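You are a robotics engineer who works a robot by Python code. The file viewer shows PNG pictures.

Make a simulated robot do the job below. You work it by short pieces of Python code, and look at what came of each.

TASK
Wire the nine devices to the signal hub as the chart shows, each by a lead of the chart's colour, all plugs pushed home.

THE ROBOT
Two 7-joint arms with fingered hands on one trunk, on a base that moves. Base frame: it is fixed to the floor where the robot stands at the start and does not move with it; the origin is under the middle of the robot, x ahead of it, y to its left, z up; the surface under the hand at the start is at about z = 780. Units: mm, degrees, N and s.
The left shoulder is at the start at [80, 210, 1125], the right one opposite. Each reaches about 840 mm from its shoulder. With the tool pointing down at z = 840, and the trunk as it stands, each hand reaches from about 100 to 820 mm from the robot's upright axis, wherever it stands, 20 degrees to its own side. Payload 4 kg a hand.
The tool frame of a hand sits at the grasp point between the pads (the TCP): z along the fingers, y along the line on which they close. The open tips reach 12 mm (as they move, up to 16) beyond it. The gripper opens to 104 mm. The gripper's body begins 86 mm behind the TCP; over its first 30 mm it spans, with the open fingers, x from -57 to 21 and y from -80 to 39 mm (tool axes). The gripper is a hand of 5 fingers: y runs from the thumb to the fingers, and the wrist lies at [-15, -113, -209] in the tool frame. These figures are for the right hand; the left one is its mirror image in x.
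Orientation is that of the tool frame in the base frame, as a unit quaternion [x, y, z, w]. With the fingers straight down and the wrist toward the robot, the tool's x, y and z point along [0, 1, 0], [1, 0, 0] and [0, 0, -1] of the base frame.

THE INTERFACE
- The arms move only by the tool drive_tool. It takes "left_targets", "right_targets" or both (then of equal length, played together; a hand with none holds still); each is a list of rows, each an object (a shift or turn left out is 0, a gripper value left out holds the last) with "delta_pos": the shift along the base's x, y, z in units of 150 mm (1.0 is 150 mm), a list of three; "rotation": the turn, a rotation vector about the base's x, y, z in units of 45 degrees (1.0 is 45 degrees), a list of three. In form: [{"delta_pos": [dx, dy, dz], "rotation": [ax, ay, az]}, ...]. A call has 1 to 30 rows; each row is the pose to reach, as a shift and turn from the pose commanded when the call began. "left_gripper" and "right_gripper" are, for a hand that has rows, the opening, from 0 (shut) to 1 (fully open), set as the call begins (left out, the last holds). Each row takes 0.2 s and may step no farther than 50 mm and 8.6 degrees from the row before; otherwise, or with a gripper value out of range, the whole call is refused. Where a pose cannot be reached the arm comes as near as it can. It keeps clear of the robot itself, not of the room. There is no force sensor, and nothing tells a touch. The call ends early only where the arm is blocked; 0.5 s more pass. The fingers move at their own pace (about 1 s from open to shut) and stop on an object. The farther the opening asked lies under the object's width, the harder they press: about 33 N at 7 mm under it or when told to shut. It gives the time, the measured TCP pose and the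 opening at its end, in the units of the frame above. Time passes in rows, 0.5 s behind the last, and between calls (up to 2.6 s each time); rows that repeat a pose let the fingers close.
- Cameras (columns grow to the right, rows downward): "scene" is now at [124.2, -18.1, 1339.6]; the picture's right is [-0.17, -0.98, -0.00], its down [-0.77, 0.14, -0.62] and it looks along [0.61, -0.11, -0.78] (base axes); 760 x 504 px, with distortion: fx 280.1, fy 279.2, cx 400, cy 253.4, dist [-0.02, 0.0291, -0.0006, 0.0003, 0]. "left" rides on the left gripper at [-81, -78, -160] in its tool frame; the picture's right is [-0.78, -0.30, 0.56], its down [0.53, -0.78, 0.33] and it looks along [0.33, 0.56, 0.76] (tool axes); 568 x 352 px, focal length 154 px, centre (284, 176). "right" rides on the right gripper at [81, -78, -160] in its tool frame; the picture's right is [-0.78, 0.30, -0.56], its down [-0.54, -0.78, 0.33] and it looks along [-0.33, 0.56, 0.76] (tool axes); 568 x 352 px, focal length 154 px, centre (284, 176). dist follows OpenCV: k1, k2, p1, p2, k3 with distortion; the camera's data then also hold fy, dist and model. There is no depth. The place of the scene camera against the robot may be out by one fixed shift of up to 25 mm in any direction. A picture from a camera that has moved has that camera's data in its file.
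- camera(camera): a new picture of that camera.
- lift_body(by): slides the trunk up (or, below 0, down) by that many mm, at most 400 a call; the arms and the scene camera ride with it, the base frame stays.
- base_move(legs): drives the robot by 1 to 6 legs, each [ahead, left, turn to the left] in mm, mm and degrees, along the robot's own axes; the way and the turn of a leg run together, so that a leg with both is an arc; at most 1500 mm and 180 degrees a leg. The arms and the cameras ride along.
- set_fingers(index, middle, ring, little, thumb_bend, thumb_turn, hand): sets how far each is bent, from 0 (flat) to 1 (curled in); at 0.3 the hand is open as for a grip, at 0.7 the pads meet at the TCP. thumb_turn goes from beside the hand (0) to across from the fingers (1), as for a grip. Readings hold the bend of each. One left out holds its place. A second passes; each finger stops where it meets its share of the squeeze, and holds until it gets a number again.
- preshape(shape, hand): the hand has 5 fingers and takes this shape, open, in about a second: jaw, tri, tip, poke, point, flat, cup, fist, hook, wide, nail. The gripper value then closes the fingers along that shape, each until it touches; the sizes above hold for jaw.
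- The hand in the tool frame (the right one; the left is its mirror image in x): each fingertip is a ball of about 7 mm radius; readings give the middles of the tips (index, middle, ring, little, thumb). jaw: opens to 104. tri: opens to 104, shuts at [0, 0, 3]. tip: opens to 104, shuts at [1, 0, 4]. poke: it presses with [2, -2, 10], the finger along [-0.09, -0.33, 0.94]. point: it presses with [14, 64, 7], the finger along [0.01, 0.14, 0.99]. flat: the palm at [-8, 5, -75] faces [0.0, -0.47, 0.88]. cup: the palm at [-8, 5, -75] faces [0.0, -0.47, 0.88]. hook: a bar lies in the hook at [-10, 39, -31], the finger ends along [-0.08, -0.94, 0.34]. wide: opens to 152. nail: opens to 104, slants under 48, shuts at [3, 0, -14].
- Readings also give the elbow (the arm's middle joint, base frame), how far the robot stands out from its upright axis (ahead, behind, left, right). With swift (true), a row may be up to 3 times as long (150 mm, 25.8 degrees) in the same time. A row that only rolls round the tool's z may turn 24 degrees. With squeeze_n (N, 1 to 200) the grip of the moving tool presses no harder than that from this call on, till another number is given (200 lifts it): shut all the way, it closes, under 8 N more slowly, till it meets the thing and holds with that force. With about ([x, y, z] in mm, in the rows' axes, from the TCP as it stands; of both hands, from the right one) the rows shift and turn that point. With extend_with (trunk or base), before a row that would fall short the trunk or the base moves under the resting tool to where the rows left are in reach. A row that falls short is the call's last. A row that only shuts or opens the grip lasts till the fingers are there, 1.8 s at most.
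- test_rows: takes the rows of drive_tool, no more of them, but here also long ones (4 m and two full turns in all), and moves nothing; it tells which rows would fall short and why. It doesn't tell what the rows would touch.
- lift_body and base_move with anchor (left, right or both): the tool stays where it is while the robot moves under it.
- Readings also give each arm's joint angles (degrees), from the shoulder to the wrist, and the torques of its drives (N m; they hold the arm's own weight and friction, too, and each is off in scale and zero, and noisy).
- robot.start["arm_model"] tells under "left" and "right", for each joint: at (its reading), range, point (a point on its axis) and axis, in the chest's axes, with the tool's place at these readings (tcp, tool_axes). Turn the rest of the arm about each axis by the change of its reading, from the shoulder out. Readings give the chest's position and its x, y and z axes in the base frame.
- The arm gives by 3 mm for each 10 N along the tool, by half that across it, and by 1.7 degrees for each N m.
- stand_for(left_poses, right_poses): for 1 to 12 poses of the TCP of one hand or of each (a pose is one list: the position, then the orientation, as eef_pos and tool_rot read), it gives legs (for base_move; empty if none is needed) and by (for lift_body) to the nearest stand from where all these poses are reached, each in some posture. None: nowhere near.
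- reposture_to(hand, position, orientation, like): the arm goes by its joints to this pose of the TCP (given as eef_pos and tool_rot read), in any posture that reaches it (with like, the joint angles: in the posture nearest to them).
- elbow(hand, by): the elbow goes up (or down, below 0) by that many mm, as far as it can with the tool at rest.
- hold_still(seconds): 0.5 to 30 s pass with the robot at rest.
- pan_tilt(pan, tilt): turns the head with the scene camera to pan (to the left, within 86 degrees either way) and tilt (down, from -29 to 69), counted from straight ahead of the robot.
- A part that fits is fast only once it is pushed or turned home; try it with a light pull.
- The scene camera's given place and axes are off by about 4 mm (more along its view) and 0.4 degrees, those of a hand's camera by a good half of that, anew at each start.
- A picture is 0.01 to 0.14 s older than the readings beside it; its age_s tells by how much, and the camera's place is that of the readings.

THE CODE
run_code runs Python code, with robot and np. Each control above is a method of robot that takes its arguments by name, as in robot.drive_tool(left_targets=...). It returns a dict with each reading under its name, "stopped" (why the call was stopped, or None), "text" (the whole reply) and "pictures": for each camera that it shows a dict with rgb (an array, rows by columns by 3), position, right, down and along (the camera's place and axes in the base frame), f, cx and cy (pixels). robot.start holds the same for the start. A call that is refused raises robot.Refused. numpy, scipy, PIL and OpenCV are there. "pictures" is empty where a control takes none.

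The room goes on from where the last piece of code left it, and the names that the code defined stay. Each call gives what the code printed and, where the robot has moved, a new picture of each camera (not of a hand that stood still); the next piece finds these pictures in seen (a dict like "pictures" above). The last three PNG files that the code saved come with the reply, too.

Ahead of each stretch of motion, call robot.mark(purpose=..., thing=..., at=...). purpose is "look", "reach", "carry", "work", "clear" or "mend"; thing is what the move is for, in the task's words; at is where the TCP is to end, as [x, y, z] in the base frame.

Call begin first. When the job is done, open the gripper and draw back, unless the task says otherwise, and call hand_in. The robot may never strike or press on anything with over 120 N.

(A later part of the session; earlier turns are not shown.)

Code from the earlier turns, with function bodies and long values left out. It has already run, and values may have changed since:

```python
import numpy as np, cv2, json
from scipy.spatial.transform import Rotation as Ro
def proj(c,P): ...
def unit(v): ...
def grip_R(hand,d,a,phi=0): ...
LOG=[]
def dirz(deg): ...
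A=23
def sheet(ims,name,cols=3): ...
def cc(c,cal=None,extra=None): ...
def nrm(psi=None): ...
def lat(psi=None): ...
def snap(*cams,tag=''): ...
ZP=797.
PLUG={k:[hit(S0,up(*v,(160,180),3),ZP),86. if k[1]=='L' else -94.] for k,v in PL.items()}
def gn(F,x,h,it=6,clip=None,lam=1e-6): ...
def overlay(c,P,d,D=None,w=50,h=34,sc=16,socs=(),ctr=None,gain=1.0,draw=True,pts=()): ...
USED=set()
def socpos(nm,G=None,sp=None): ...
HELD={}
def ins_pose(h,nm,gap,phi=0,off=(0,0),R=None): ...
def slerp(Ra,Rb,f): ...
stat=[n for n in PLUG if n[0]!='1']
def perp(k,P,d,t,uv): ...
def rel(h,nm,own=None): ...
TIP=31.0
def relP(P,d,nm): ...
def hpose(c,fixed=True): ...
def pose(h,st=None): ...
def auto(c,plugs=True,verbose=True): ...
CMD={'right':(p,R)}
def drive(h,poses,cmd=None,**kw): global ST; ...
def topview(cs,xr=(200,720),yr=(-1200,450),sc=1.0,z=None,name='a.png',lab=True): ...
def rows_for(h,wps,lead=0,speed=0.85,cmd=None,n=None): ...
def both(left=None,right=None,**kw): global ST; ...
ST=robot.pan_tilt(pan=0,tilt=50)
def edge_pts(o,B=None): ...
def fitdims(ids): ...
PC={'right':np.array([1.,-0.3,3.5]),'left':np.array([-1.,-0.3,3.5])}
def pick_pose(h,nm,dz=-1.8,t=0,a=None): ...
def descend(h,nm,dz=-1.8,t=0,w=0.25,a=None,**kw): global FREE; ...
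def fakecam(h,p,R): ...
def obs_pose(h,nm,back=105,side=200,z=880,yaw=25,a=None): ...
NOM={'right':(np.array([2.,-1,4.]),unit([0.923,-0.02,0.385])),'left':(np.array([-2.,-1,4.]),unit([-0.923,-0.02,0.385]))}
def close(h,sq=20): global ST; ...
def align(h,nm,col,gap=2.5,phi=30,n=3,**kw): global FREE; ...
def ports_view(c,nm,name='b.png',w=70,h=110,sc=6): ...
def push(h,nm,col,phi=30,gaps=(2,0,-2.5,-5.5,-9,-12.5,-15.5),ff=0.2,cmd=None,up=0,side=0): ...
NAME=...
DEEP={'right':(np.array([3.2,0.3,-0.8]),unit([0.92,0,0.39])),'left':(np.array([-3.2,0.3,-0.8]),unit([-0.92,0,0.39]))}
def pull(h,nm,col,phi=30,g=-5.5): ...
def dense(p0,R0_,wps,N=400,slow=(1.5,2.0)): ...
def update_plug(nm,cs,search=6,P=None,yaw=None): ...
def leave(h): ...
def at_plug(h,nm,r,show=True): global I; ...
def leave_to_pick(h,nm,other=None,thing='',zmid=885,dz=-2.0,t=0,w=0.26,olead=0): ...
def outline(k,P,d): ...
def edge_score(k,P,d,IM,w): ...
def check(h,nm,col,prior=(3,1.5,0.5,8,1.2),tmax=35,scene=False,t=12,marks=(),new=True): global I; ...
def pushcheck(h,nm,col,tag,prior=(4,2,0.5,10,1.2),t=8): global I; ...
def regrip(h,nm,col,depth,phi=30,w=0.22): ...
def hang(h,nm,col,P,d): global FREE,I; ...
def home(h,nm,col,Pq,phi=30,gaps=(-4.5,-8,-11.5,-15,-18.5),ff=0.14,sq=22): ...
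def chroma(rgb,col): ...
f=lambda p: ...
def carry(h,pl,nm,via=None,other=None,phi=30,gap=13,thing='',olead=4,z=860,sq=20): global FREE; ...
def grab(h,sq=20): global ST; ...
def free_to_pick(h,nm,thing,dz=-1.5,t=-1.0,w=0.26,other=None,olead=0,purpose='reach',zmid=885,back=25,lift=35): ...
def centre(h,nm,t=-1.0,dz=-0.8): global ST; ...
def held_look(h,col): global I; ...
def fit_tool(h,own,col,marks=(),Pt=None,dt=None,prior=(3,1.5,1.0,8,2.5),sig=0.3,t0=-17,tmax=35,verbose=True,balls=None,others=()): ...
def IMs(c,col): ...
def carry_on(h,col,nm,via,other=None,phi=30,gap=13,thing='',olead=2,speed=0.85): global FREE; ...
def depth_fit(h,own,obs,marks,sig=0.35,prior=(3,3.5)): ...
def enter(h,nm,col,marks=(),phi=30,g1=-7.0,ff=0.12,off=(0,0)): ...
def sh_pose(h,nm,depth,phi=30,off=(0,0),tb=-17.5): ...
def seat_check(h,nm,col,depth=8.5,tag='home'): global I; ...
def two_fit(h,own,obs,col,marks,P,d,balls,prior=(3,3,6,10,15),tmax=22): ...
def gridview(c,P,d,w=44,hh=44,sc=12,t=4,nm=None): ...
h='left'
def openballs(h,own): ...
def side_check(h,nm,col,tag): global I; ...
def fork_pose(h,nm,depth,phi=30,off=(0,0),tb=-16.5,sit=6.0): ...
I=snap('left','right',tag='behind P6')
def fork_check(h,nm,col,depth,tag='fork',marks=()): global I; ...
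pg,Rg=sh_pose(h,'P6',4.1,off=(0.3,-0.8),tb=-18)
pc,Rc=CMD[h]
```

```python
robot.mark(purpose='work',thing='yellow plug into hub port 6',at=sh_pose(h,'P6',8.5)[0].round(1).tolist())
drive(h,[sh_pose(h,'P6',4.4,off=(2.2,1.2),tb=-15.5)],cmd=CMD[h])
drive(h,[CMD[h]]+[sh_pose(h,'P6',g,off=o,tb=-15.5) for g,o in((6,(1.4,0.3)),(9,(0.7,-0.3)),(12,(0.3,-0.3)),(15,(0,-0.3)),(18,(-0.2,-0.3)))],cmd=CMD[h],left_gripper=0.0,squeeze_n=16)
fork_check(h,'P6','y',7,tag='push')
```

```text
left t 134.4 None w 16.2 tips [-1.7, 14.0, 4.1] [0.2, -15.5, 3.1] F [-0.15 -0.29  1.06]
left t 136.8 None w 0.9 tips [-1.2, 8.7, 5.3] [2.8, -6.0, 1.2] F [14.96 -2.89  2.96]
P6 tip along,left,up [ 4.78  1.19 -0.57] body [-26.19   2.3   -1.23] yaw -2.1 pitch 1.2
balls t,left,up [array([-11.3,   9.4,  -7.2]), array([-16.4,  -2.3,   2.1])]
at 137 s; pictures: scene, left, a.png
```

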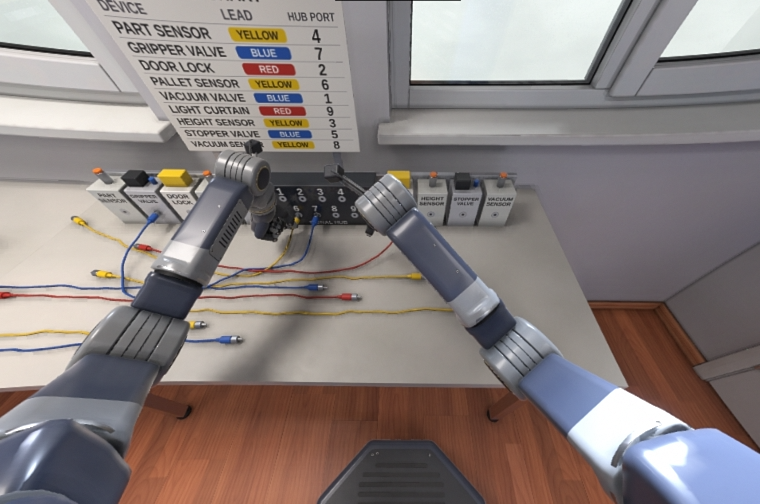

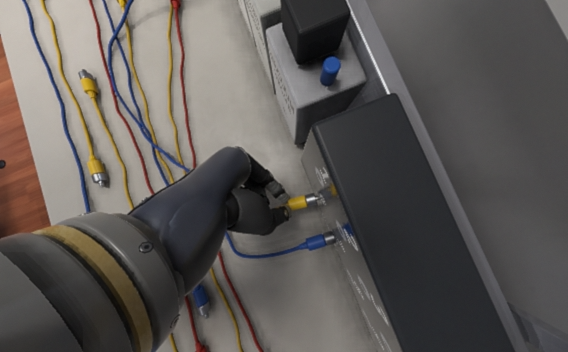

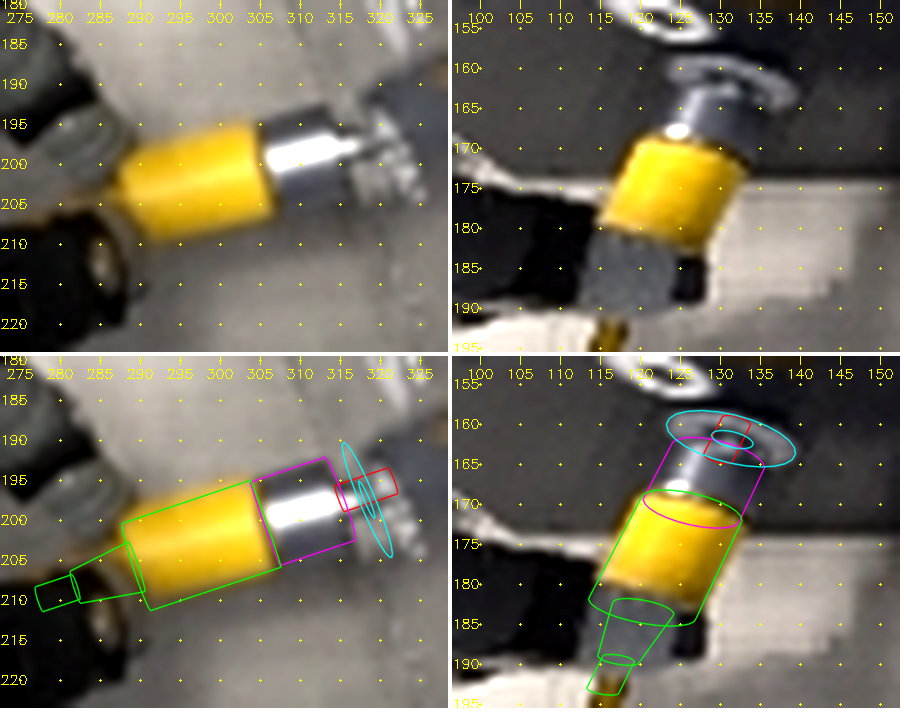

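```python
drive(h,[sh_pose(h,'P6',g,off=o,tb=-15.5) for g,o in((18,(-2.0,0.8)),(18.5,(-3.7,1.8)),(20,(-4.0,2.0)))],cmd=CMD[h])
fork_check(h,'P6','y',7,tag='push')
```

```text
left t 137.8 None w 0.2 tips [0.1, 11.7, 5.0] [4.0, -3.8, 2.4] F [16.2  -6.43  5.36]
P6 tip along,left,up [ 4.4   1.41 -0.79] body [-26.6    1.41  -0.76] yaw 0.0 pitch -0.0
balls t,left,up [array([-11.4,   9. ,  -8.6]), array([-15.8,  -4.1,  -0.1])]
at 138 s; pictures: scene, left, a.png
```

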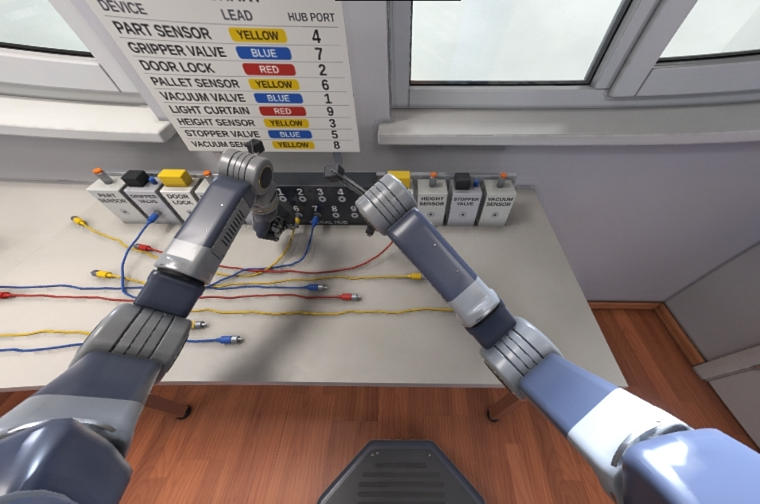

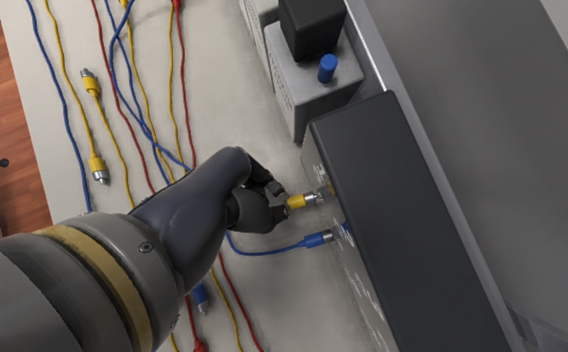

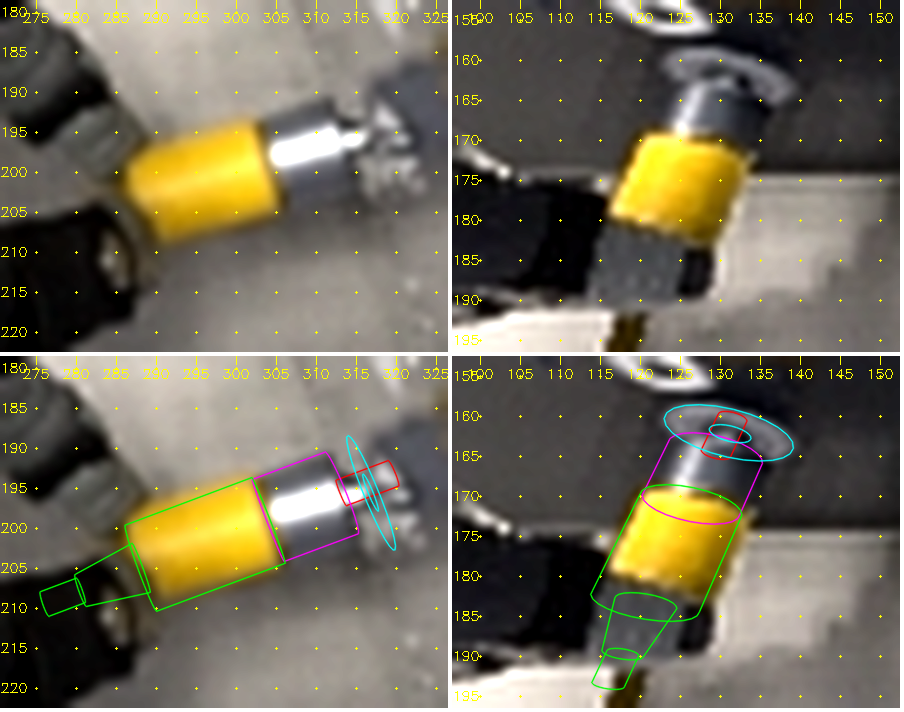

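```python
drive(h,[sh_pose(h,'P6',g,off=o,tb=-15.5) for g,o in((14,(-4.2,2.5)),(10,(-4.3,3.2)))],cmd=CMD[h])
fork_check(h,'P6','y',4.5,tag='ease')
```

```text
left t 138.7 None w 0.2 tips [-1.4, 10.4, 5.0] [0.9, -4.1, 2.2] F [ 6.02 -2.43  2.34]
P6 tip along,left,up [ 5.88 -0.07  0.21] body [-25.12  -0.27   0.18] yaw 0.4 pitch 0.1
balls t,left,up [array([-13.5,   3.4,  -4.8]), array([-16.6,  -8.3,   3.9])]
at 139 s; pictures: scene, left, a.png
```

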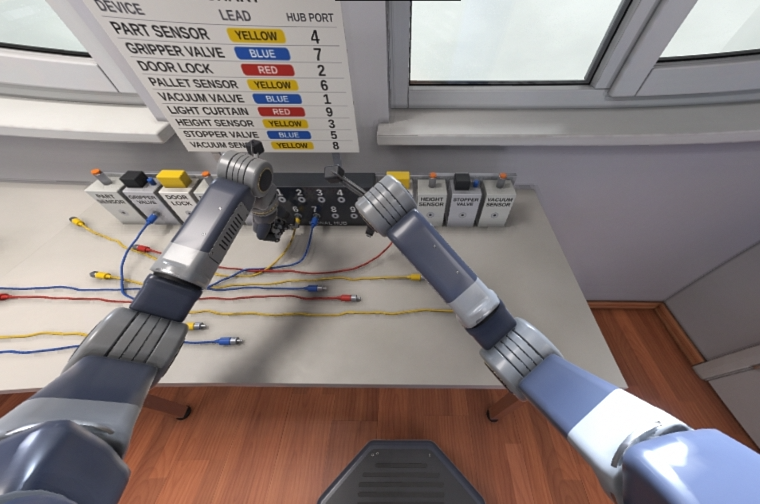

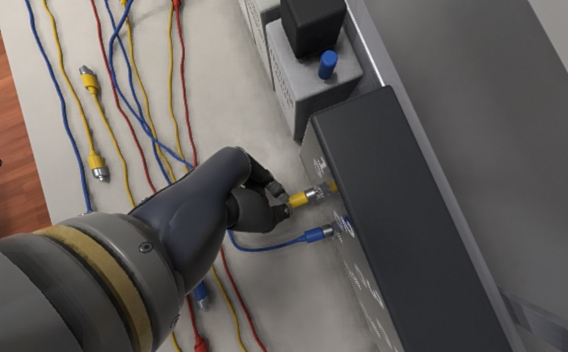

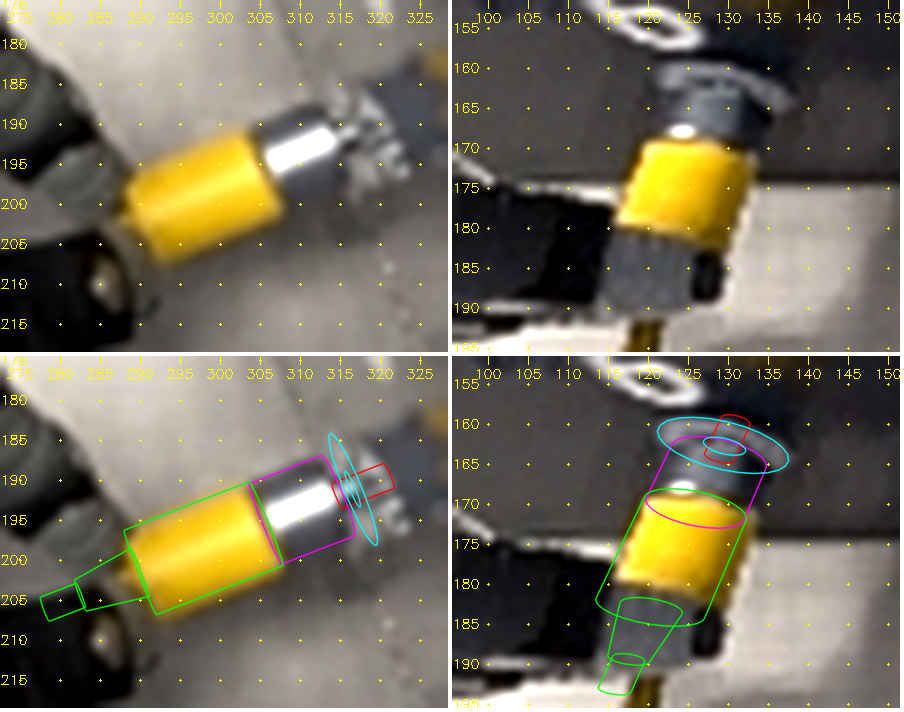

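```python
drive(h,[sh_pose(h,'P6',g,off=o,tb=-15.5) for g,o in((11,(-3.6,6.0)),(14,(-3.9,6.6)),(17,(-4.3,7.0)),(20,(-4.7,7.3)))],cmd=CMD[h])
fork_check(h,'P6','y',8,tag='push')
```

```text
left t 139.9 None w 0.2 tips [-1.4, 10.4, 5.0] [0.9, -4.1, 2.2] F [11.69 -2.98  3.13]
P6 tip along,left,up [ 9.13 -0.51  0.46] body [-21.85   0.24  -0.08] yaw -1.4 pitch 1.0
balls t,left,up [array([-13.4,   5.3,  -1.5]), array([-16.5,  -6.5,   7.3])]
at 140 s; pictures: scene, left, a.png
```

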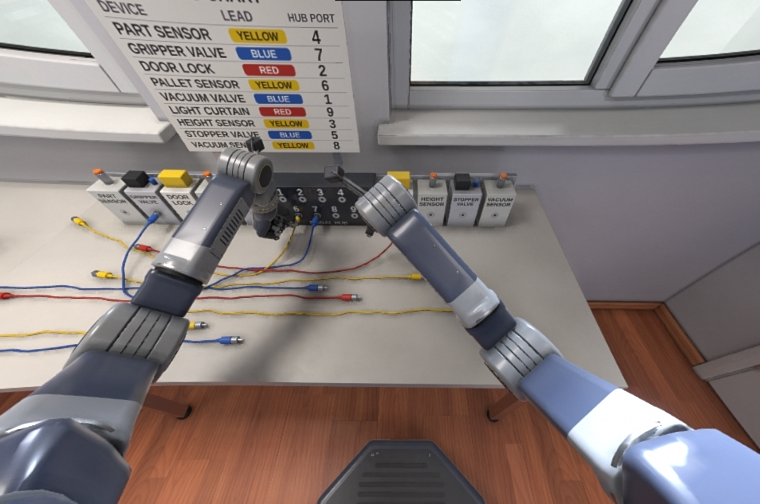

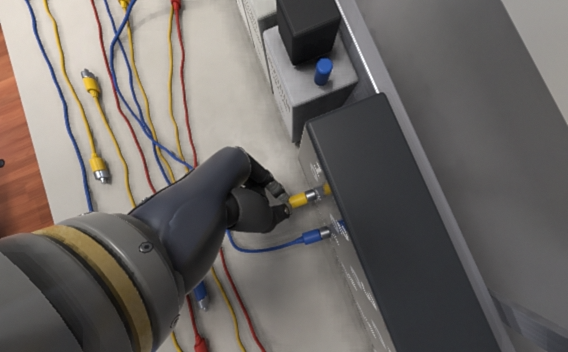

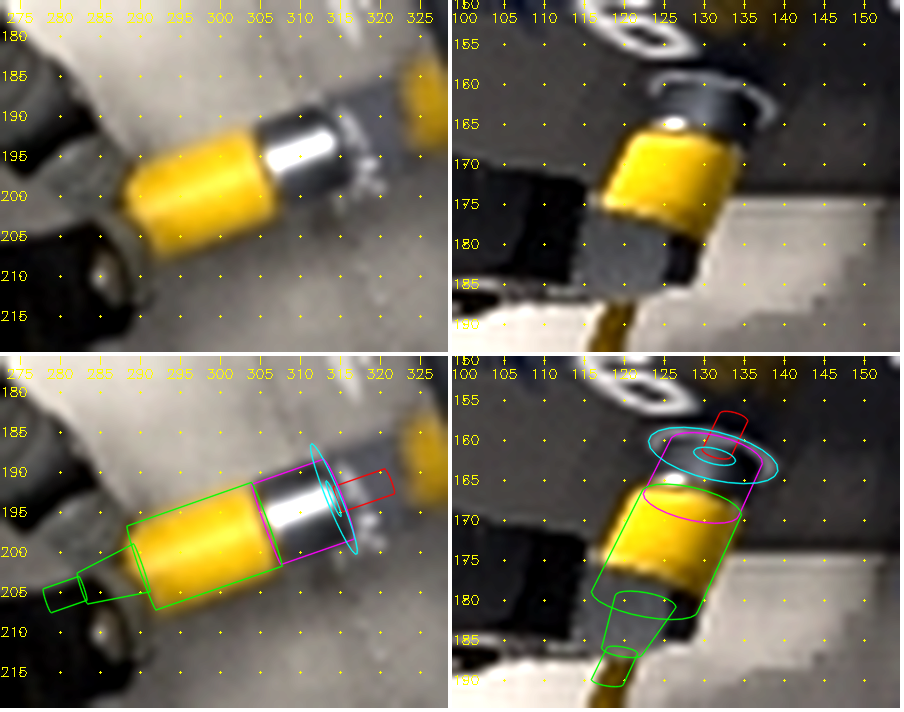

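```python
drive(h,[sh_pose(h,'P6',g,off=o,tb=-15.5) for g,o in((14,(-3.8,6.4)),(9,(-3.0,5.8)),(4.5,(-2.5,5.4)))],cmd=CMD[h])
fork_check(h,'P6','y',8.5,tag='pull')
S=snap('scene')['scene']; auto(S)
for nm in('6R','5R','4R','7R','8R','9R'):
    try: update_plug(nm,[S],6)
    except Exception as e: print(nm,e)
topview([S],(250,720),(-1150,-100),1.0,name='b.png'); print(stat)
```

```text
left t 140.9 None w 0.2 tips [-2.0, 5.1, 3.6] [0.0, -3.1, 1.8] F [-0.96 -1.36 -0.3 ]
P6 tip along,left,up [ 8.25 -0.18  0.29] body [-22.74  -0.77   0.47] yaw 1.1 pitch -0.3
balls t,left,up [array([-18.1,   0.9,   2.2]), array([-20.7,  -5.7,   7.1])]
locate 138 scene pts 13 edges 267 fix [-1.42  0.02 -0.09  0.03 -0.02 -0.02] sd [0.44 0.8  0.3 ] rms 0.25
6R [ 418.3  -704.6   789.29] -93.4 q 0.067 moved [-0.21  1.13]
5R [ 448.19 -627.85  789.29] -91.7 q 0.08 moved [-0.06  0.52]
4R [ 465.47 -864.05  789.29] -94.1 q 0.065 moved [0.02 0.53]
7R [ 351.3  -993.08  789.29] -84.0 q 0.13 moved [-20.27  -4.82]
8R [ 369.07 -388.74  789.29] -107.5 q 0.095 moved [-0.51 -3.31]
9R [ 332.51 -470.63  789.29] -91.3 q 0.069 moved [0.17 0.4 ]
['4R', '5L', '5R', '6L', '6R', '7L', '8L', '8R', '9L', '9R', '7R']
at 141 s; pictures: scene, left, a.png, b.png
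```

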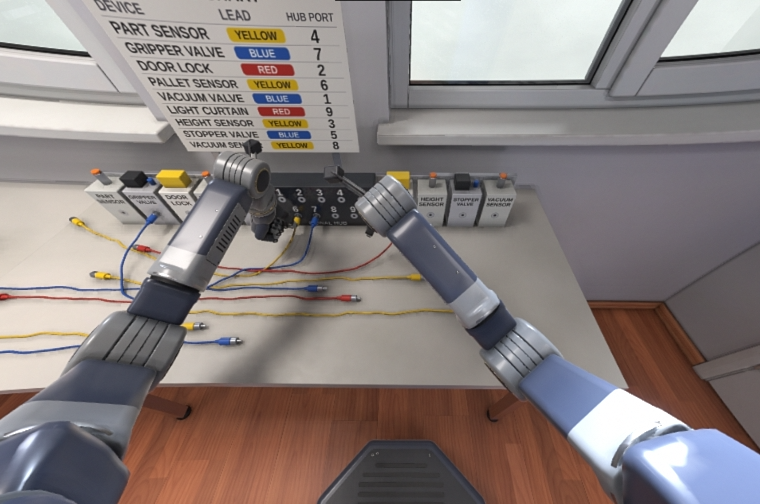

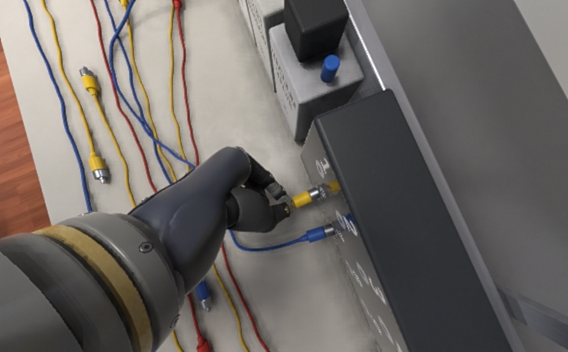

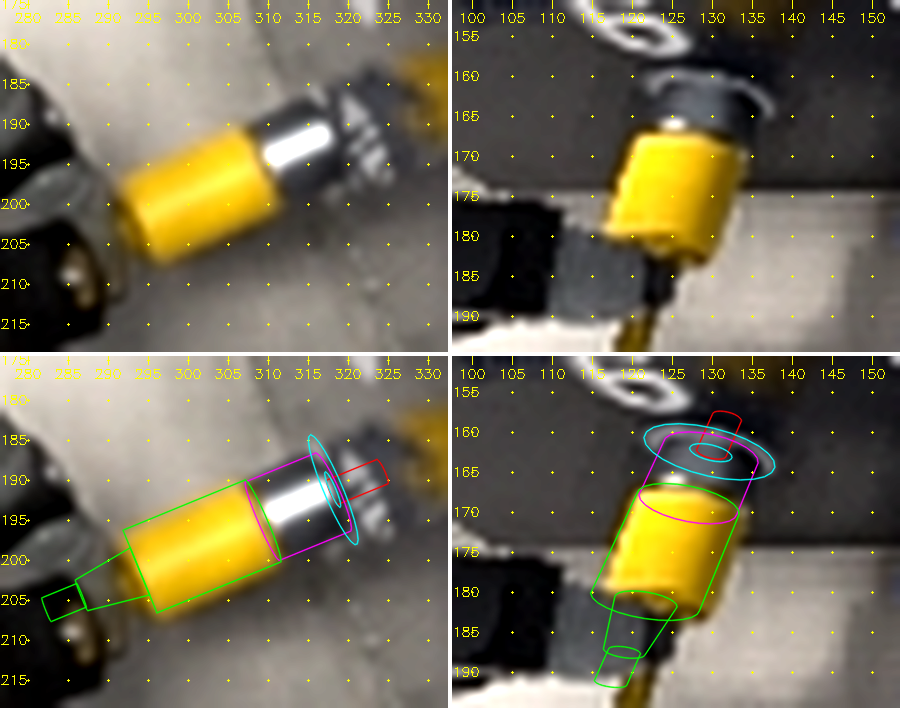

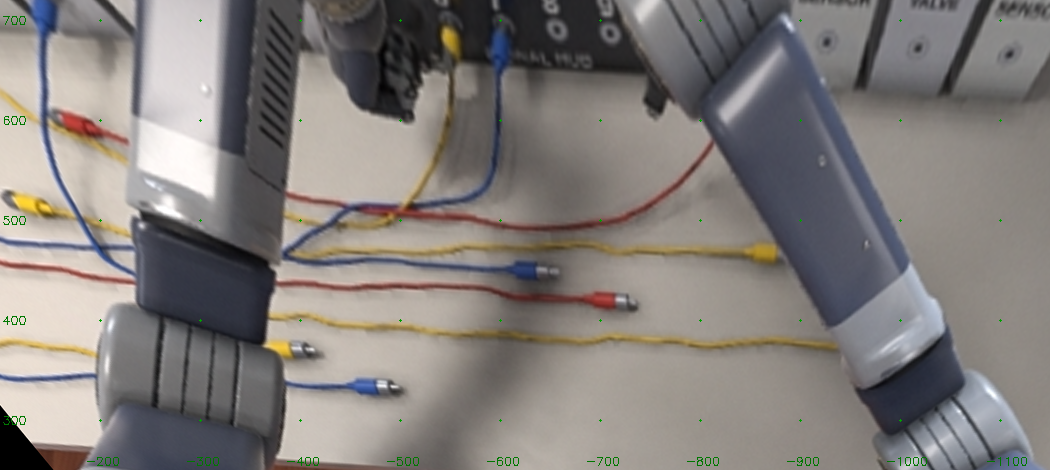

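```python
PLUG['7R']=[np.array([371.57,-988.26,ZP]),-92.]; PLUG['8R']=[np.array([369.58,-385.43,ZP]),-95.]
update_plug('8R',[I['left']],4)
sc_=[c for c in LOG if c['cam']=='scene']
for c in sc_[::-1]:
    k=cc(c); uv=proj(k,PLUG['7R'][0])[0]; px=c['rgb'][int(np.clip(uv[1],0,503)),int(np.clip(uv[0],0,759))].astype(int)
    if px[0]-px[2]>70: print(c['id'],uv,px); update_plug('7R',[c],4); break
k=cc(I['right'])
sheet([overlay(k,socpos(nm)-nrm()*22.5,nrm(),w=44,h=44,sc=10,gain=1.4,socs=[socpos(nm)]) for nm in('P6','P7')],'a.png',2)
```

```text
8R [ 371.08 -386.29  789.29] -94.4 q 0.138 moved [ 1.5  -0.86]
81 [476.24 309.69] [168 137  41]
7R [ 371.63 -987.3   789.29] -92.9 q 0.067 moved [0.06 0.96]
at 141 s; pictures: a.png
```

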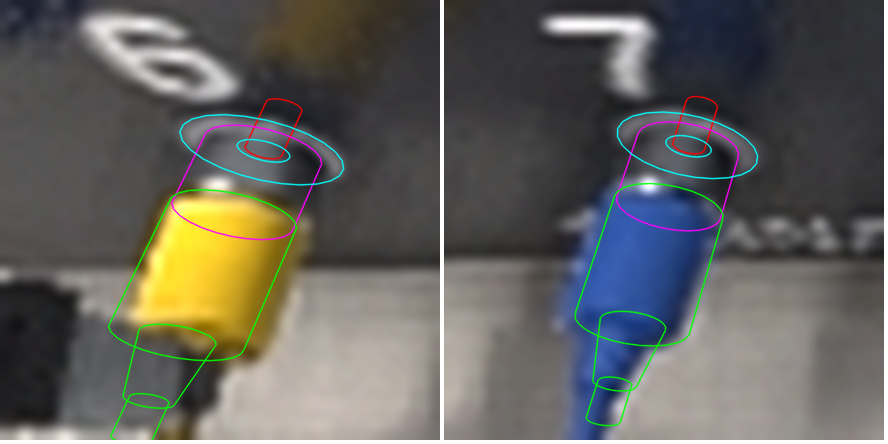

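```python
SIDE={'left':1.5,'right':0.0}
def pick_pose(h,nm,dz=-1.8,t=0,a=None):
    P,yaw=PLUG[nm]; d=dirz(yaw); R=grip_R(h,d,a or A); return P+d*t+np.cross([0,0,1.],d)*SIDE[h]+[0,0,dz]-R@PC[h],R
update_plug('6R',[S,I['right']],4)
leave_to_pick('left','6R',thing='red plug for hub port 2',dz=-1.2,t=0.5)
```

```text
6R [ 418.3  -704.6   789.29] -93.4 q 0.067 moved [-0. -0.]
rows 20 t 146.0 None left [419.4, -703.0, 792.1] w 26.6 q [ 73.  36. -93. 112.  34. -63.  40.] el [  87. -424.  884.]
pinch-plug along,side,up [-0.28 -1.   -0.09] tips [-0.3, 20.2, 3.5] [0.1, -21.2, 3.0] tq [-1.1, 3.21, 3.26, 6.56, -0.04, 0.28, -0.22]
at 146 s; pictures: scene, left, a.png
```

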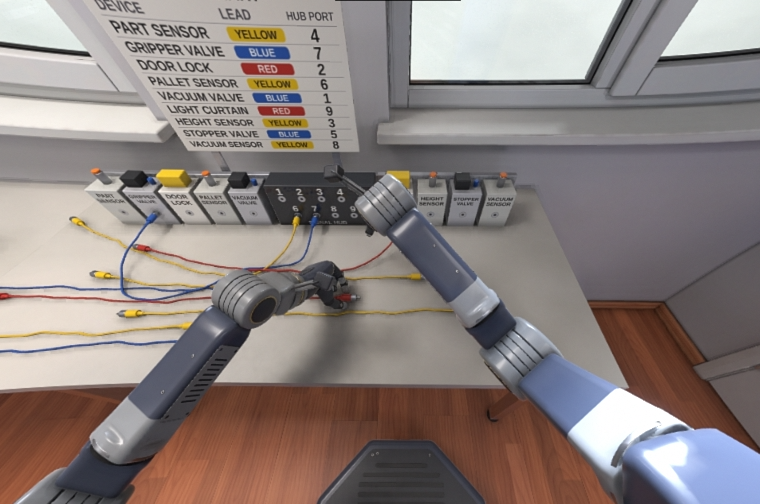

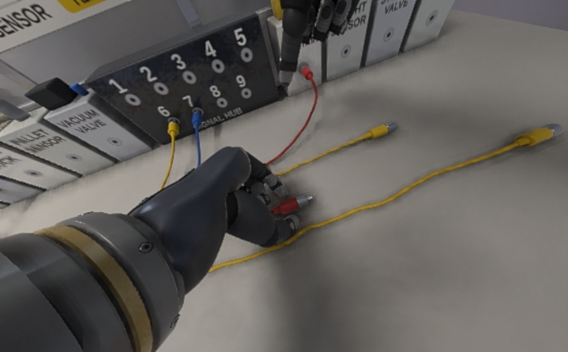

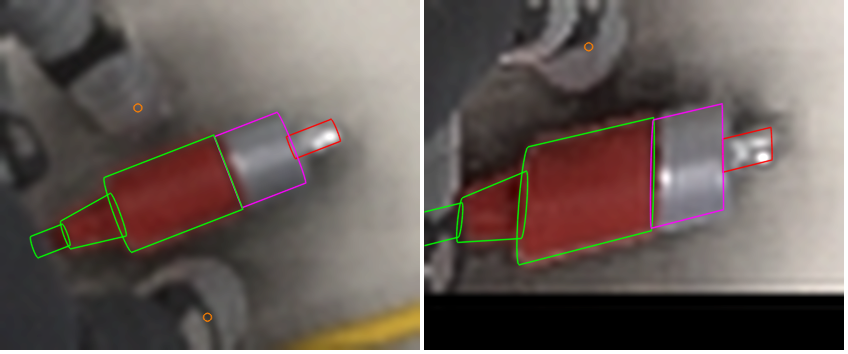

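```python
def tipd(h): return abs(ST[h+'_fingertips'][0][1]-ST[h+'_fingertips'][4][1])
def grab(h,sq=11):
    global ST
    if not 19<tipd(h)<26:
        ST=robot.drive_tool(**{h+'_targets':[{'delta_pos':[0,0,0],'rotation':[0,0,0]}],h+'_gripper':0.0,'squeeze_n':sq})
    print('closed w',ST[h+'_width'],ST[h+'_fingertips'][0],ST[h+'_fingertips'][4]); return 19<tipd(h)<26
carry('left','6R','P2',sq=11,z=885,thing='red plug to hub port 2')
```

```text
closed w 12.0 [-1.1, 11.8, 3.7] [0.3, -16.9, 3.6]
NO GRIP
at 147 s; pictures: scene, left
```

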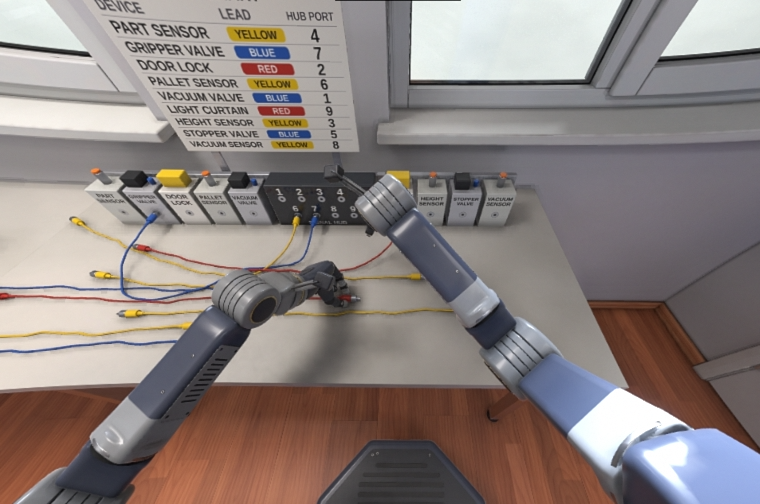

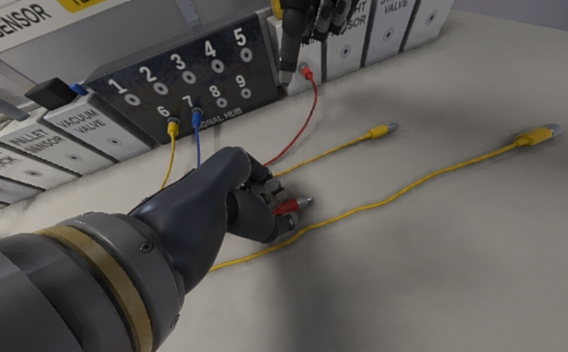

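```python
h='left'; p,R=pose(h); print(p,ST[h+'_joint torques'])
FREE=ST
drive(h,[(p+[0,0,1.0],R)],left_gripper=0.0,squeeze_n=11); print(ST[h+'_eef_pos'],tipd(h),ST[h+'_joint torques'])
I=snap('left','right',tag='closed 6R')
for c in I.values(): auto(c,verbose=False)
p,R=pose(h); ft=[p+R@np.array(ST[h+'_fingertips'][i]) for i in(0,4)]; P,yaw=PLUG['6R']
sheet([overlay(cc(I[c]),P,dirz(yaw),w=60,h=50,sc=7,pts=ft,gain=1.4) for c in('left','right')],'a.png',2)
```

```text
[ 419.1 -703.2  792.2] [0.07, 3.39, 3.32, 6.27, -0.32, 0.39, -0.24]
left t 147.4 None w 8.7 tips [-1.1, 8.9, 4.6] [0.2, -14.9, 2.8] F [-2.53  0.69  4.16]
[419.3, -703.1, 792.5] 23.8 [0.32, 2.76, 3.43, 8.0, -0.19, 0.55, -0.21]
at 147 s; pictures: scene, left, a.png
```

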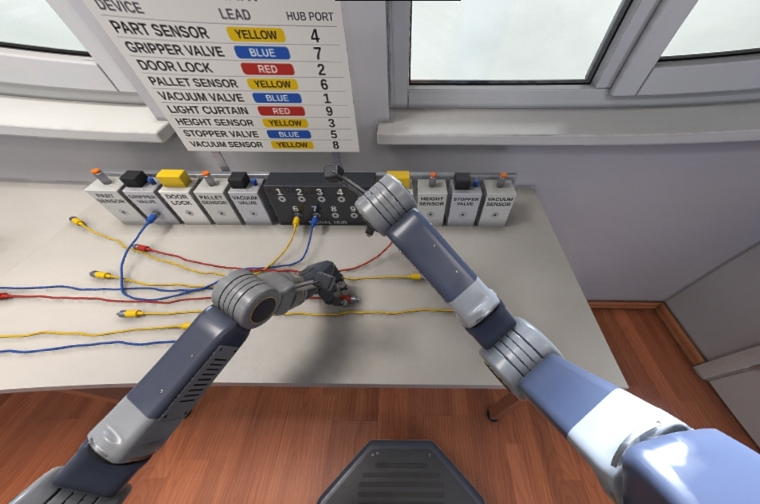

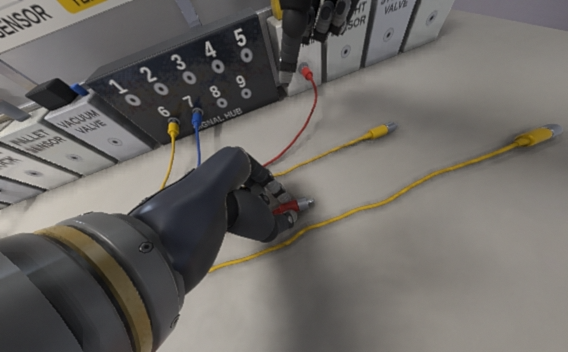

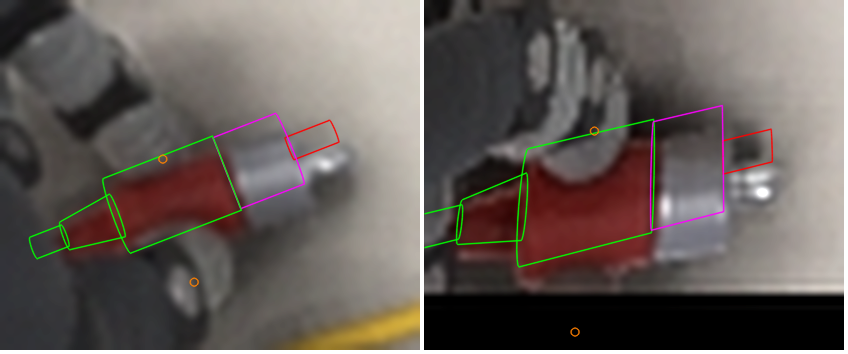

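```python
N0=NOM['left']; NOM['left']=(N0[0]+[0,-2.8,0],N0[1])
carry('left','6R','P2',sq=11,z=885,thing='red plug to hub port 2'); NOM['left']=N0
```

```text
closed w 8.7 [-1.1, 8.9, 4.6] [0.2, -14.9, 2.8]
rows 19 t 151.7 None left [608.6, -583.8, 875.3] w 11.3 q [ 33.  60. -49.  72.  32. -94. 114.] el [ 256. -459.  963.]
fix [ 1.17 -0.64 -0.3 ] [-0.25  1.31  0.5 ] tips [-1.1, 8.9, 4.6] [-1.4, -15.0, 3.8] w 11.3
dx [0.1  2.16 0.05 5.16 0.05] P [-1.95  0.06  4.13] d [-90.95  16.92  37.97] tip [-30.15   5.31  15.9 ] score 12.7
P2 tip along,left,up [-14.24   4.93  -5.18] yaw 4.6 pitch -2.3
obs px [126.51 137.87] per mm: along [ 0.3  -0.57] left [-0.94 -0.04] up [-0.51 -0.56]
at 152 s; pictures: scene, left, a.png
```

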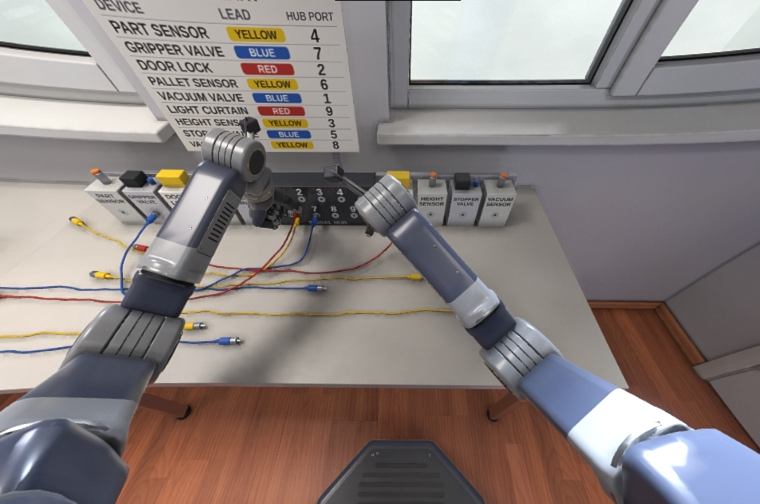

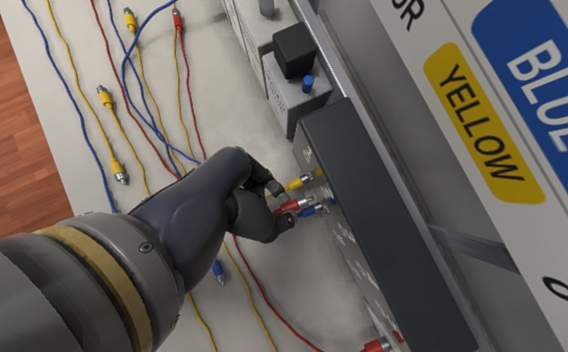

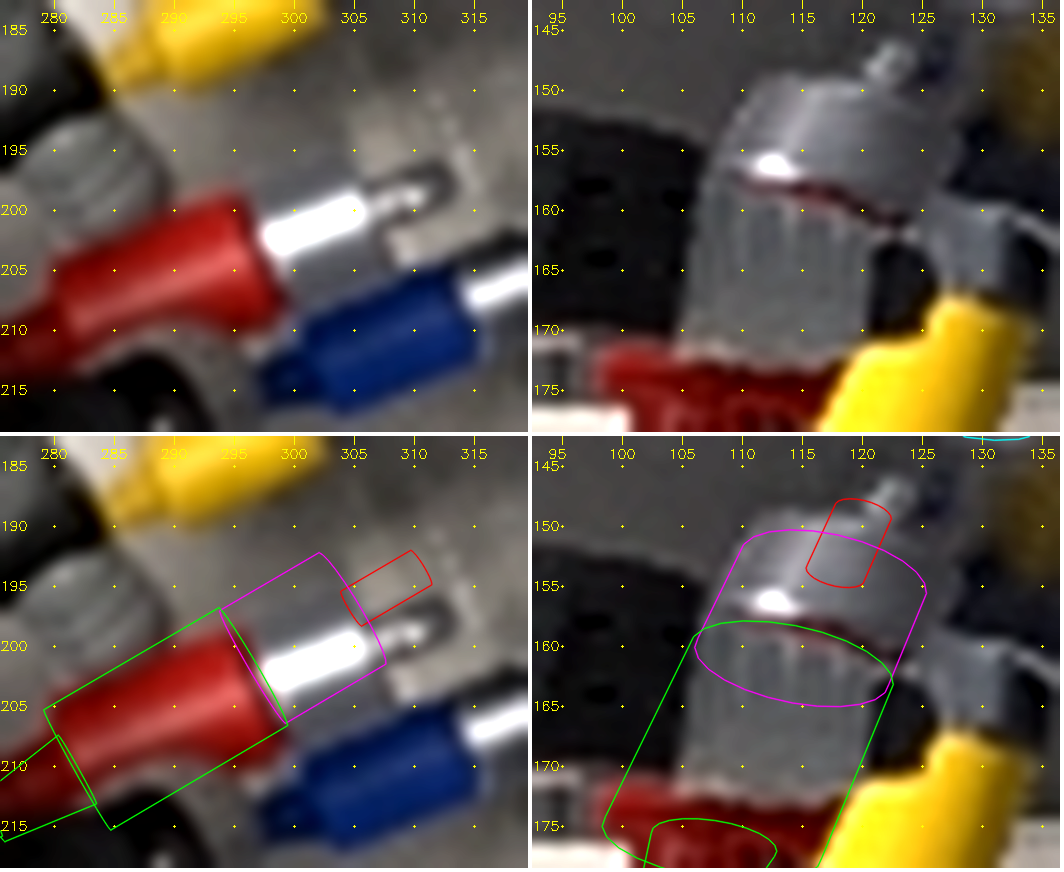

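```python
def mark_fit(P,d,views,prior=(4,4,4,10,10),sig=0.35,siga=0.6):
    """views: [(pic,[(t,uv,use_along)])]"""
    P0_=np.array(P,float); d0=unit(d); a=unit(np.cross([0,0,1.],d0)); b=np.cross(d0,a)
    un=lambda x:(P0_+d0*x[0]+a*x[1]+b*x[2],unit(d0+a*np.tan(np.radians(x[3]))+b*np.tan(np.radians(x[4]))))
    KS=[(cc(c),m) for c,m in views]
    def F(x):
        P,d=un(x); o=[]
        for k,m in KS:
            for mk in m:
                t,uv=mk[:2]; o.append(perp(k,P,d,t,uv)/sig)
                if len(mk)>2: A_,B_=proj(k,[P+(t-1)*d,P+(t+1)*d]); o.append((np.array(uv)-(A_+B_)/2)@unit(B_-A_)/siga)
        return np.r_[o,x/np.array(prior)]
    x,f,C=gn(F,np.zeros(5),np.array(0.05)); print('res',np.round(f[:-5]*sig,2)); return un(x)
def refit(h,nm,own_m,obs_m,w=44,hh=36,sc=10):
    o='left' if h=='right' else 'right'; p,R=hpose(I[h]); P,d=mark_fit(p+R@HELD[h][0],R@HELD[h][1],[(I[h],own_m),(I[o],obs_m)])
    HELD[h]=(R.T@(P-p),R.T@d); print('HELD',HELD[h][0],HELD[h][1]*100); relP(P,d,nm)
    sheet([gridview(I[c],P,d,w=w,hh=hh,sc=sc,t=10,nm=nm)[1] for c in(h,o)],'a.png',2)
HELD[h]=(np.array([-2,-2.5,4.2]),unit([-0.92,0.05,0.38]))
refit(h,'P2',[(10.5,(297.4,204.0),1),(-10,(281.7,209.5)),(28.5,(311.3,198.7)),(31,(313.6,197.9),1)],[(29.5,(122.3,147.8)),(17,(117.6,156.3)),(-8,(107.6,175))],hh=44)
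```

```text
res [ 0.14 -0.16 -0.09 -0.06 -0.02  0.16  0.04 -0.06  0.02]
HELD [-2.35 -1.25  3.58] [-93.2   -3.16  36.11]
P2 tip along,left,up [-14.27  -0.88  -0.13] body [-45.06   1.6   -2.7 ] yaw -4.6 pitch 4.8
at 152 s; pictures: a.png
```

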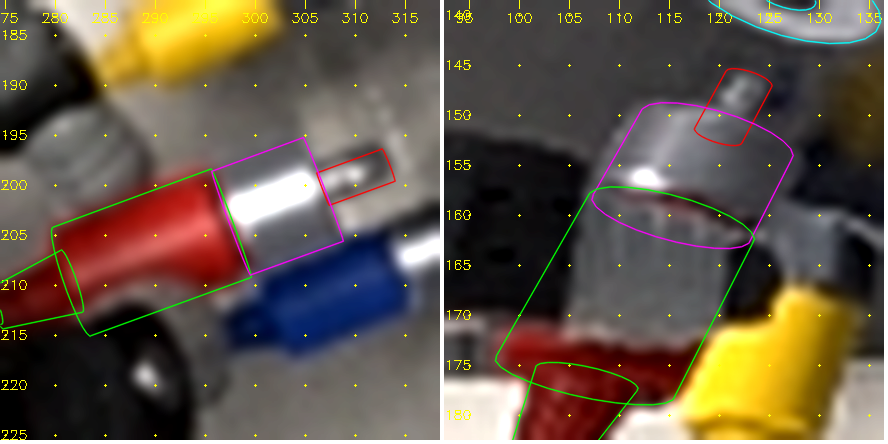

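```python
def enter(h,nm,col,marks=(),phi=30,g1=-7.5,ff=0.12,fz=0.08,off=(0,0)):
    global I
    o='left' if h=='right' else 'right'
    if marks: depth_fit(h,I[h],I[o],marks)
    g0=-rel(h,nm,I[h])[0]; p0,R0_=pose(h); sg=1 if h=='right' else -1; P=lambda g:ins_pose(h,nm,g,phi,off=(off[0]+sg*ff*max(0,-g-2),off[1]+fz*max(0,-g-2)))
    ps=[]
    if g0>5: pa,Ra=P(max(g0*0.55,4)); ps+=[((p0+pa)/2,slerp(R0_,Ra,.5)),(pa,Ra)]
    ps+=[P(g) for g in(min(3,g0),1,-1.5,-4.5,g1)]; USED.add(nm)
    robot.mark(purpose='work',thing='plug into '+NAME[nm],at=ins_pose(h,nm,-8.5,phi)[0].round(1).tolist())
    drive(h,ps); I=snap(h,o,tag='enter '+nm)
    for c in I.values(): auto(c,verbose=False)
    print('hand:',end=' '); rel(h,nm,I[h]); p,R=hpose(I[h]); P,d=p+R@HELD[h][0],R@HELD[h][1]
    a=gridview(I[h],P,d,nm=nm,sc=10,hh=40,t=8);b=gridview(I[o],P,d,nm=nm,sc=10,hh=40,t=8); sheet([a[0],b[0],a[1],b[1]],'a.png',2)
enter(h,'P2','r')
```

```text
P2 tip along,left,up [-14.27  -0.88  -0.13] yaw -4.6 pitch 4.8
left t 153.6 None w 10.4 tips [-1.1, 8.9, 4.6] [0.2, -13.6, 1.9] F [ 1.3 -0.9  2.2]
hand: P2 tip along,left,up [ 6.63 -0.67  0.57] yaw 0.1 pitch -0.3
at 154 s; pictures: scene, left, a.png
```

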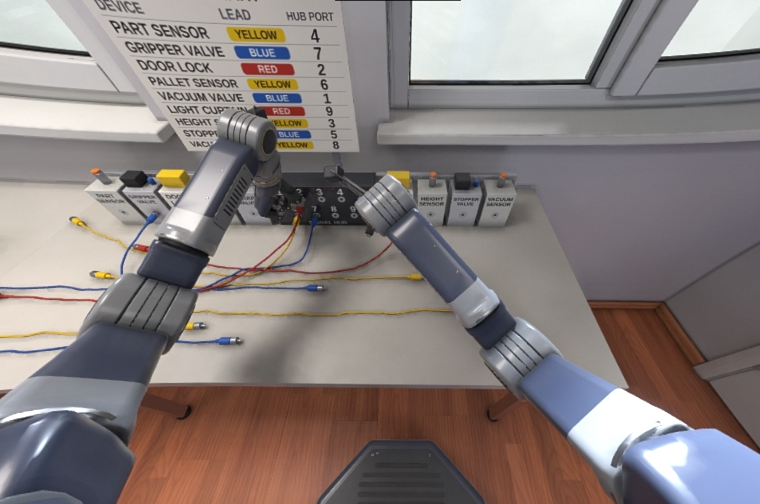

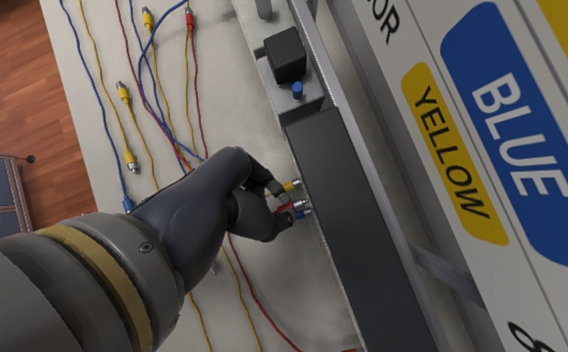

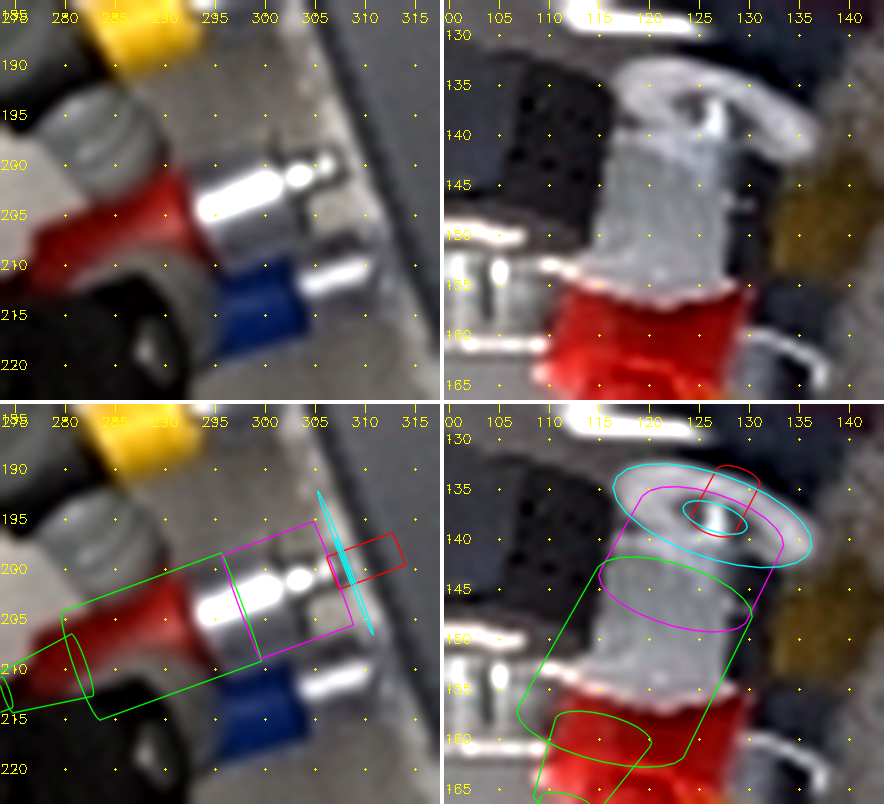

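```python
p,R=hpose(I[h]); P,d=p+R@HELD[h][0],R@HELD[h][1]; P=P-d*5.4-[0,0,3]; d=unit(d+[0,0,.1])
P,d=mark_fit(P,d,[(I[h],[(10.5,(292.6,205.6),1),(-10,(278.3,210.7)),(26,(303.3,201.3)),(22.5,(302,202.3),1)]),(I['right'],[(28,(126.3,139)),(-3,(120,158.3)),(-9,(118.2,163.5))])])
relP(P,d,'P2'); print(R.T@(P-p),R.T@d)
a=gridview(I[h],P,d,nm='P2',sc=10,hh=48,t=4);b=gridview(I['right'],P,d,nm='P2',sc=10,hh=48,t=4); sheet([a[0],b[0],a[1],b[1]],'a.png',2)
```

```text
res [ 0.08 -0.14 -0.07 -0.26  0.23  0.12 -0.02  0.05 -0.02]
P2 tip along,left,up [-0.02 -0.53  0.66] body [-30.75  -1.18  -3.39] yaw 1.2 pitch 7.5
[4.92 0.61 4.87] [-0.97 -0.08  0.24]
at 154 s; pictures: a.png
```

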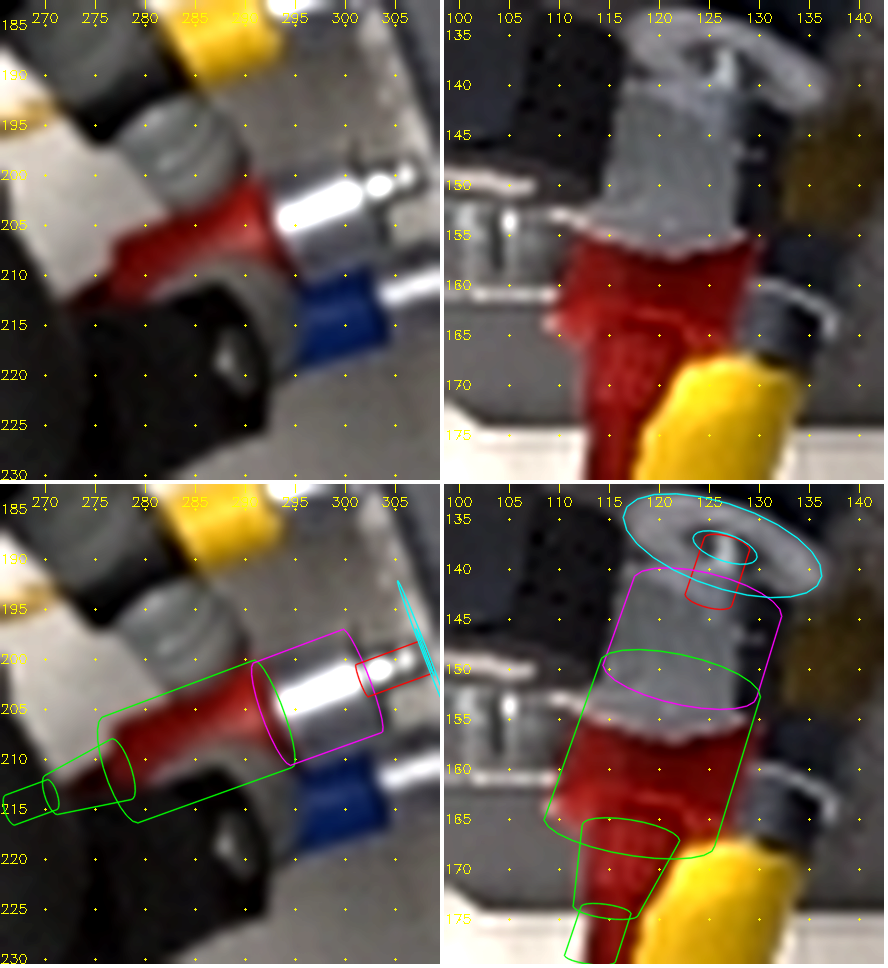

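```python
HOLD0=HELD[h]; P=P+d*1.1; HELD[h]=(R.T@(P-p),R.T@d)
p1,R1=ins_pose(h,'P2',-1.6,30,off=(-0.3,0.2)); print(p1-p,np.degrees(Ro.from_matrix(R1@R.T).as_rotvec()))
pc,Rc=CMD[h]
drive(h,[((pc+p1)/2,slerp(Rc,R1,.5)),(p1,R1),ins_pose(h,'P2',-3.0,30,off=(-0.3,0.2)),ins_pose(h,'P2',-4.3,30,off=(-0.4,0.3))],cmd=CMD[h])
def glance(h,nm,tag,P=None,d=None,t=6,hh=44,w=44,sc=10):
    global I
    o='left' if h=='right' else 'right'; I=snap(h,o,tag=tag+' '+nm)
    for c in I.values(): auto(c,verbose=False)
    if P is None: print('hand:',end=' '); rel(h,nm,I[h]); p,R=hpose(I[h]); P,d=p+R@HELD[h][0],R@HELD[h][1]
    a=gridview(I[h],P,d,nm=nm,sc=sc,hh=hh,t=t,w=w);b=gridview(I[o],P,d,nm=nm,sc=sc,hh=hh,t=t,w=w); sheet([a[0],b[0],a[1],b[1]],'a.png',2)
glance(h,'P2','enter')
```

```text
[1.09 0.8  3.13] [-0.05  7.52 -1.24]
left t 154.9 None w 0.0 tips [-5.2, 2.4, 4.0] [0.0, -6.9, 2.9] F [-1.81  0.46  3.14]
hand: P2 tip along,left,up [ 5.04 -1.52  1.02] yaw -0.3 pitch -0.3
at 155 s; pictures: scene, left, a.png
```

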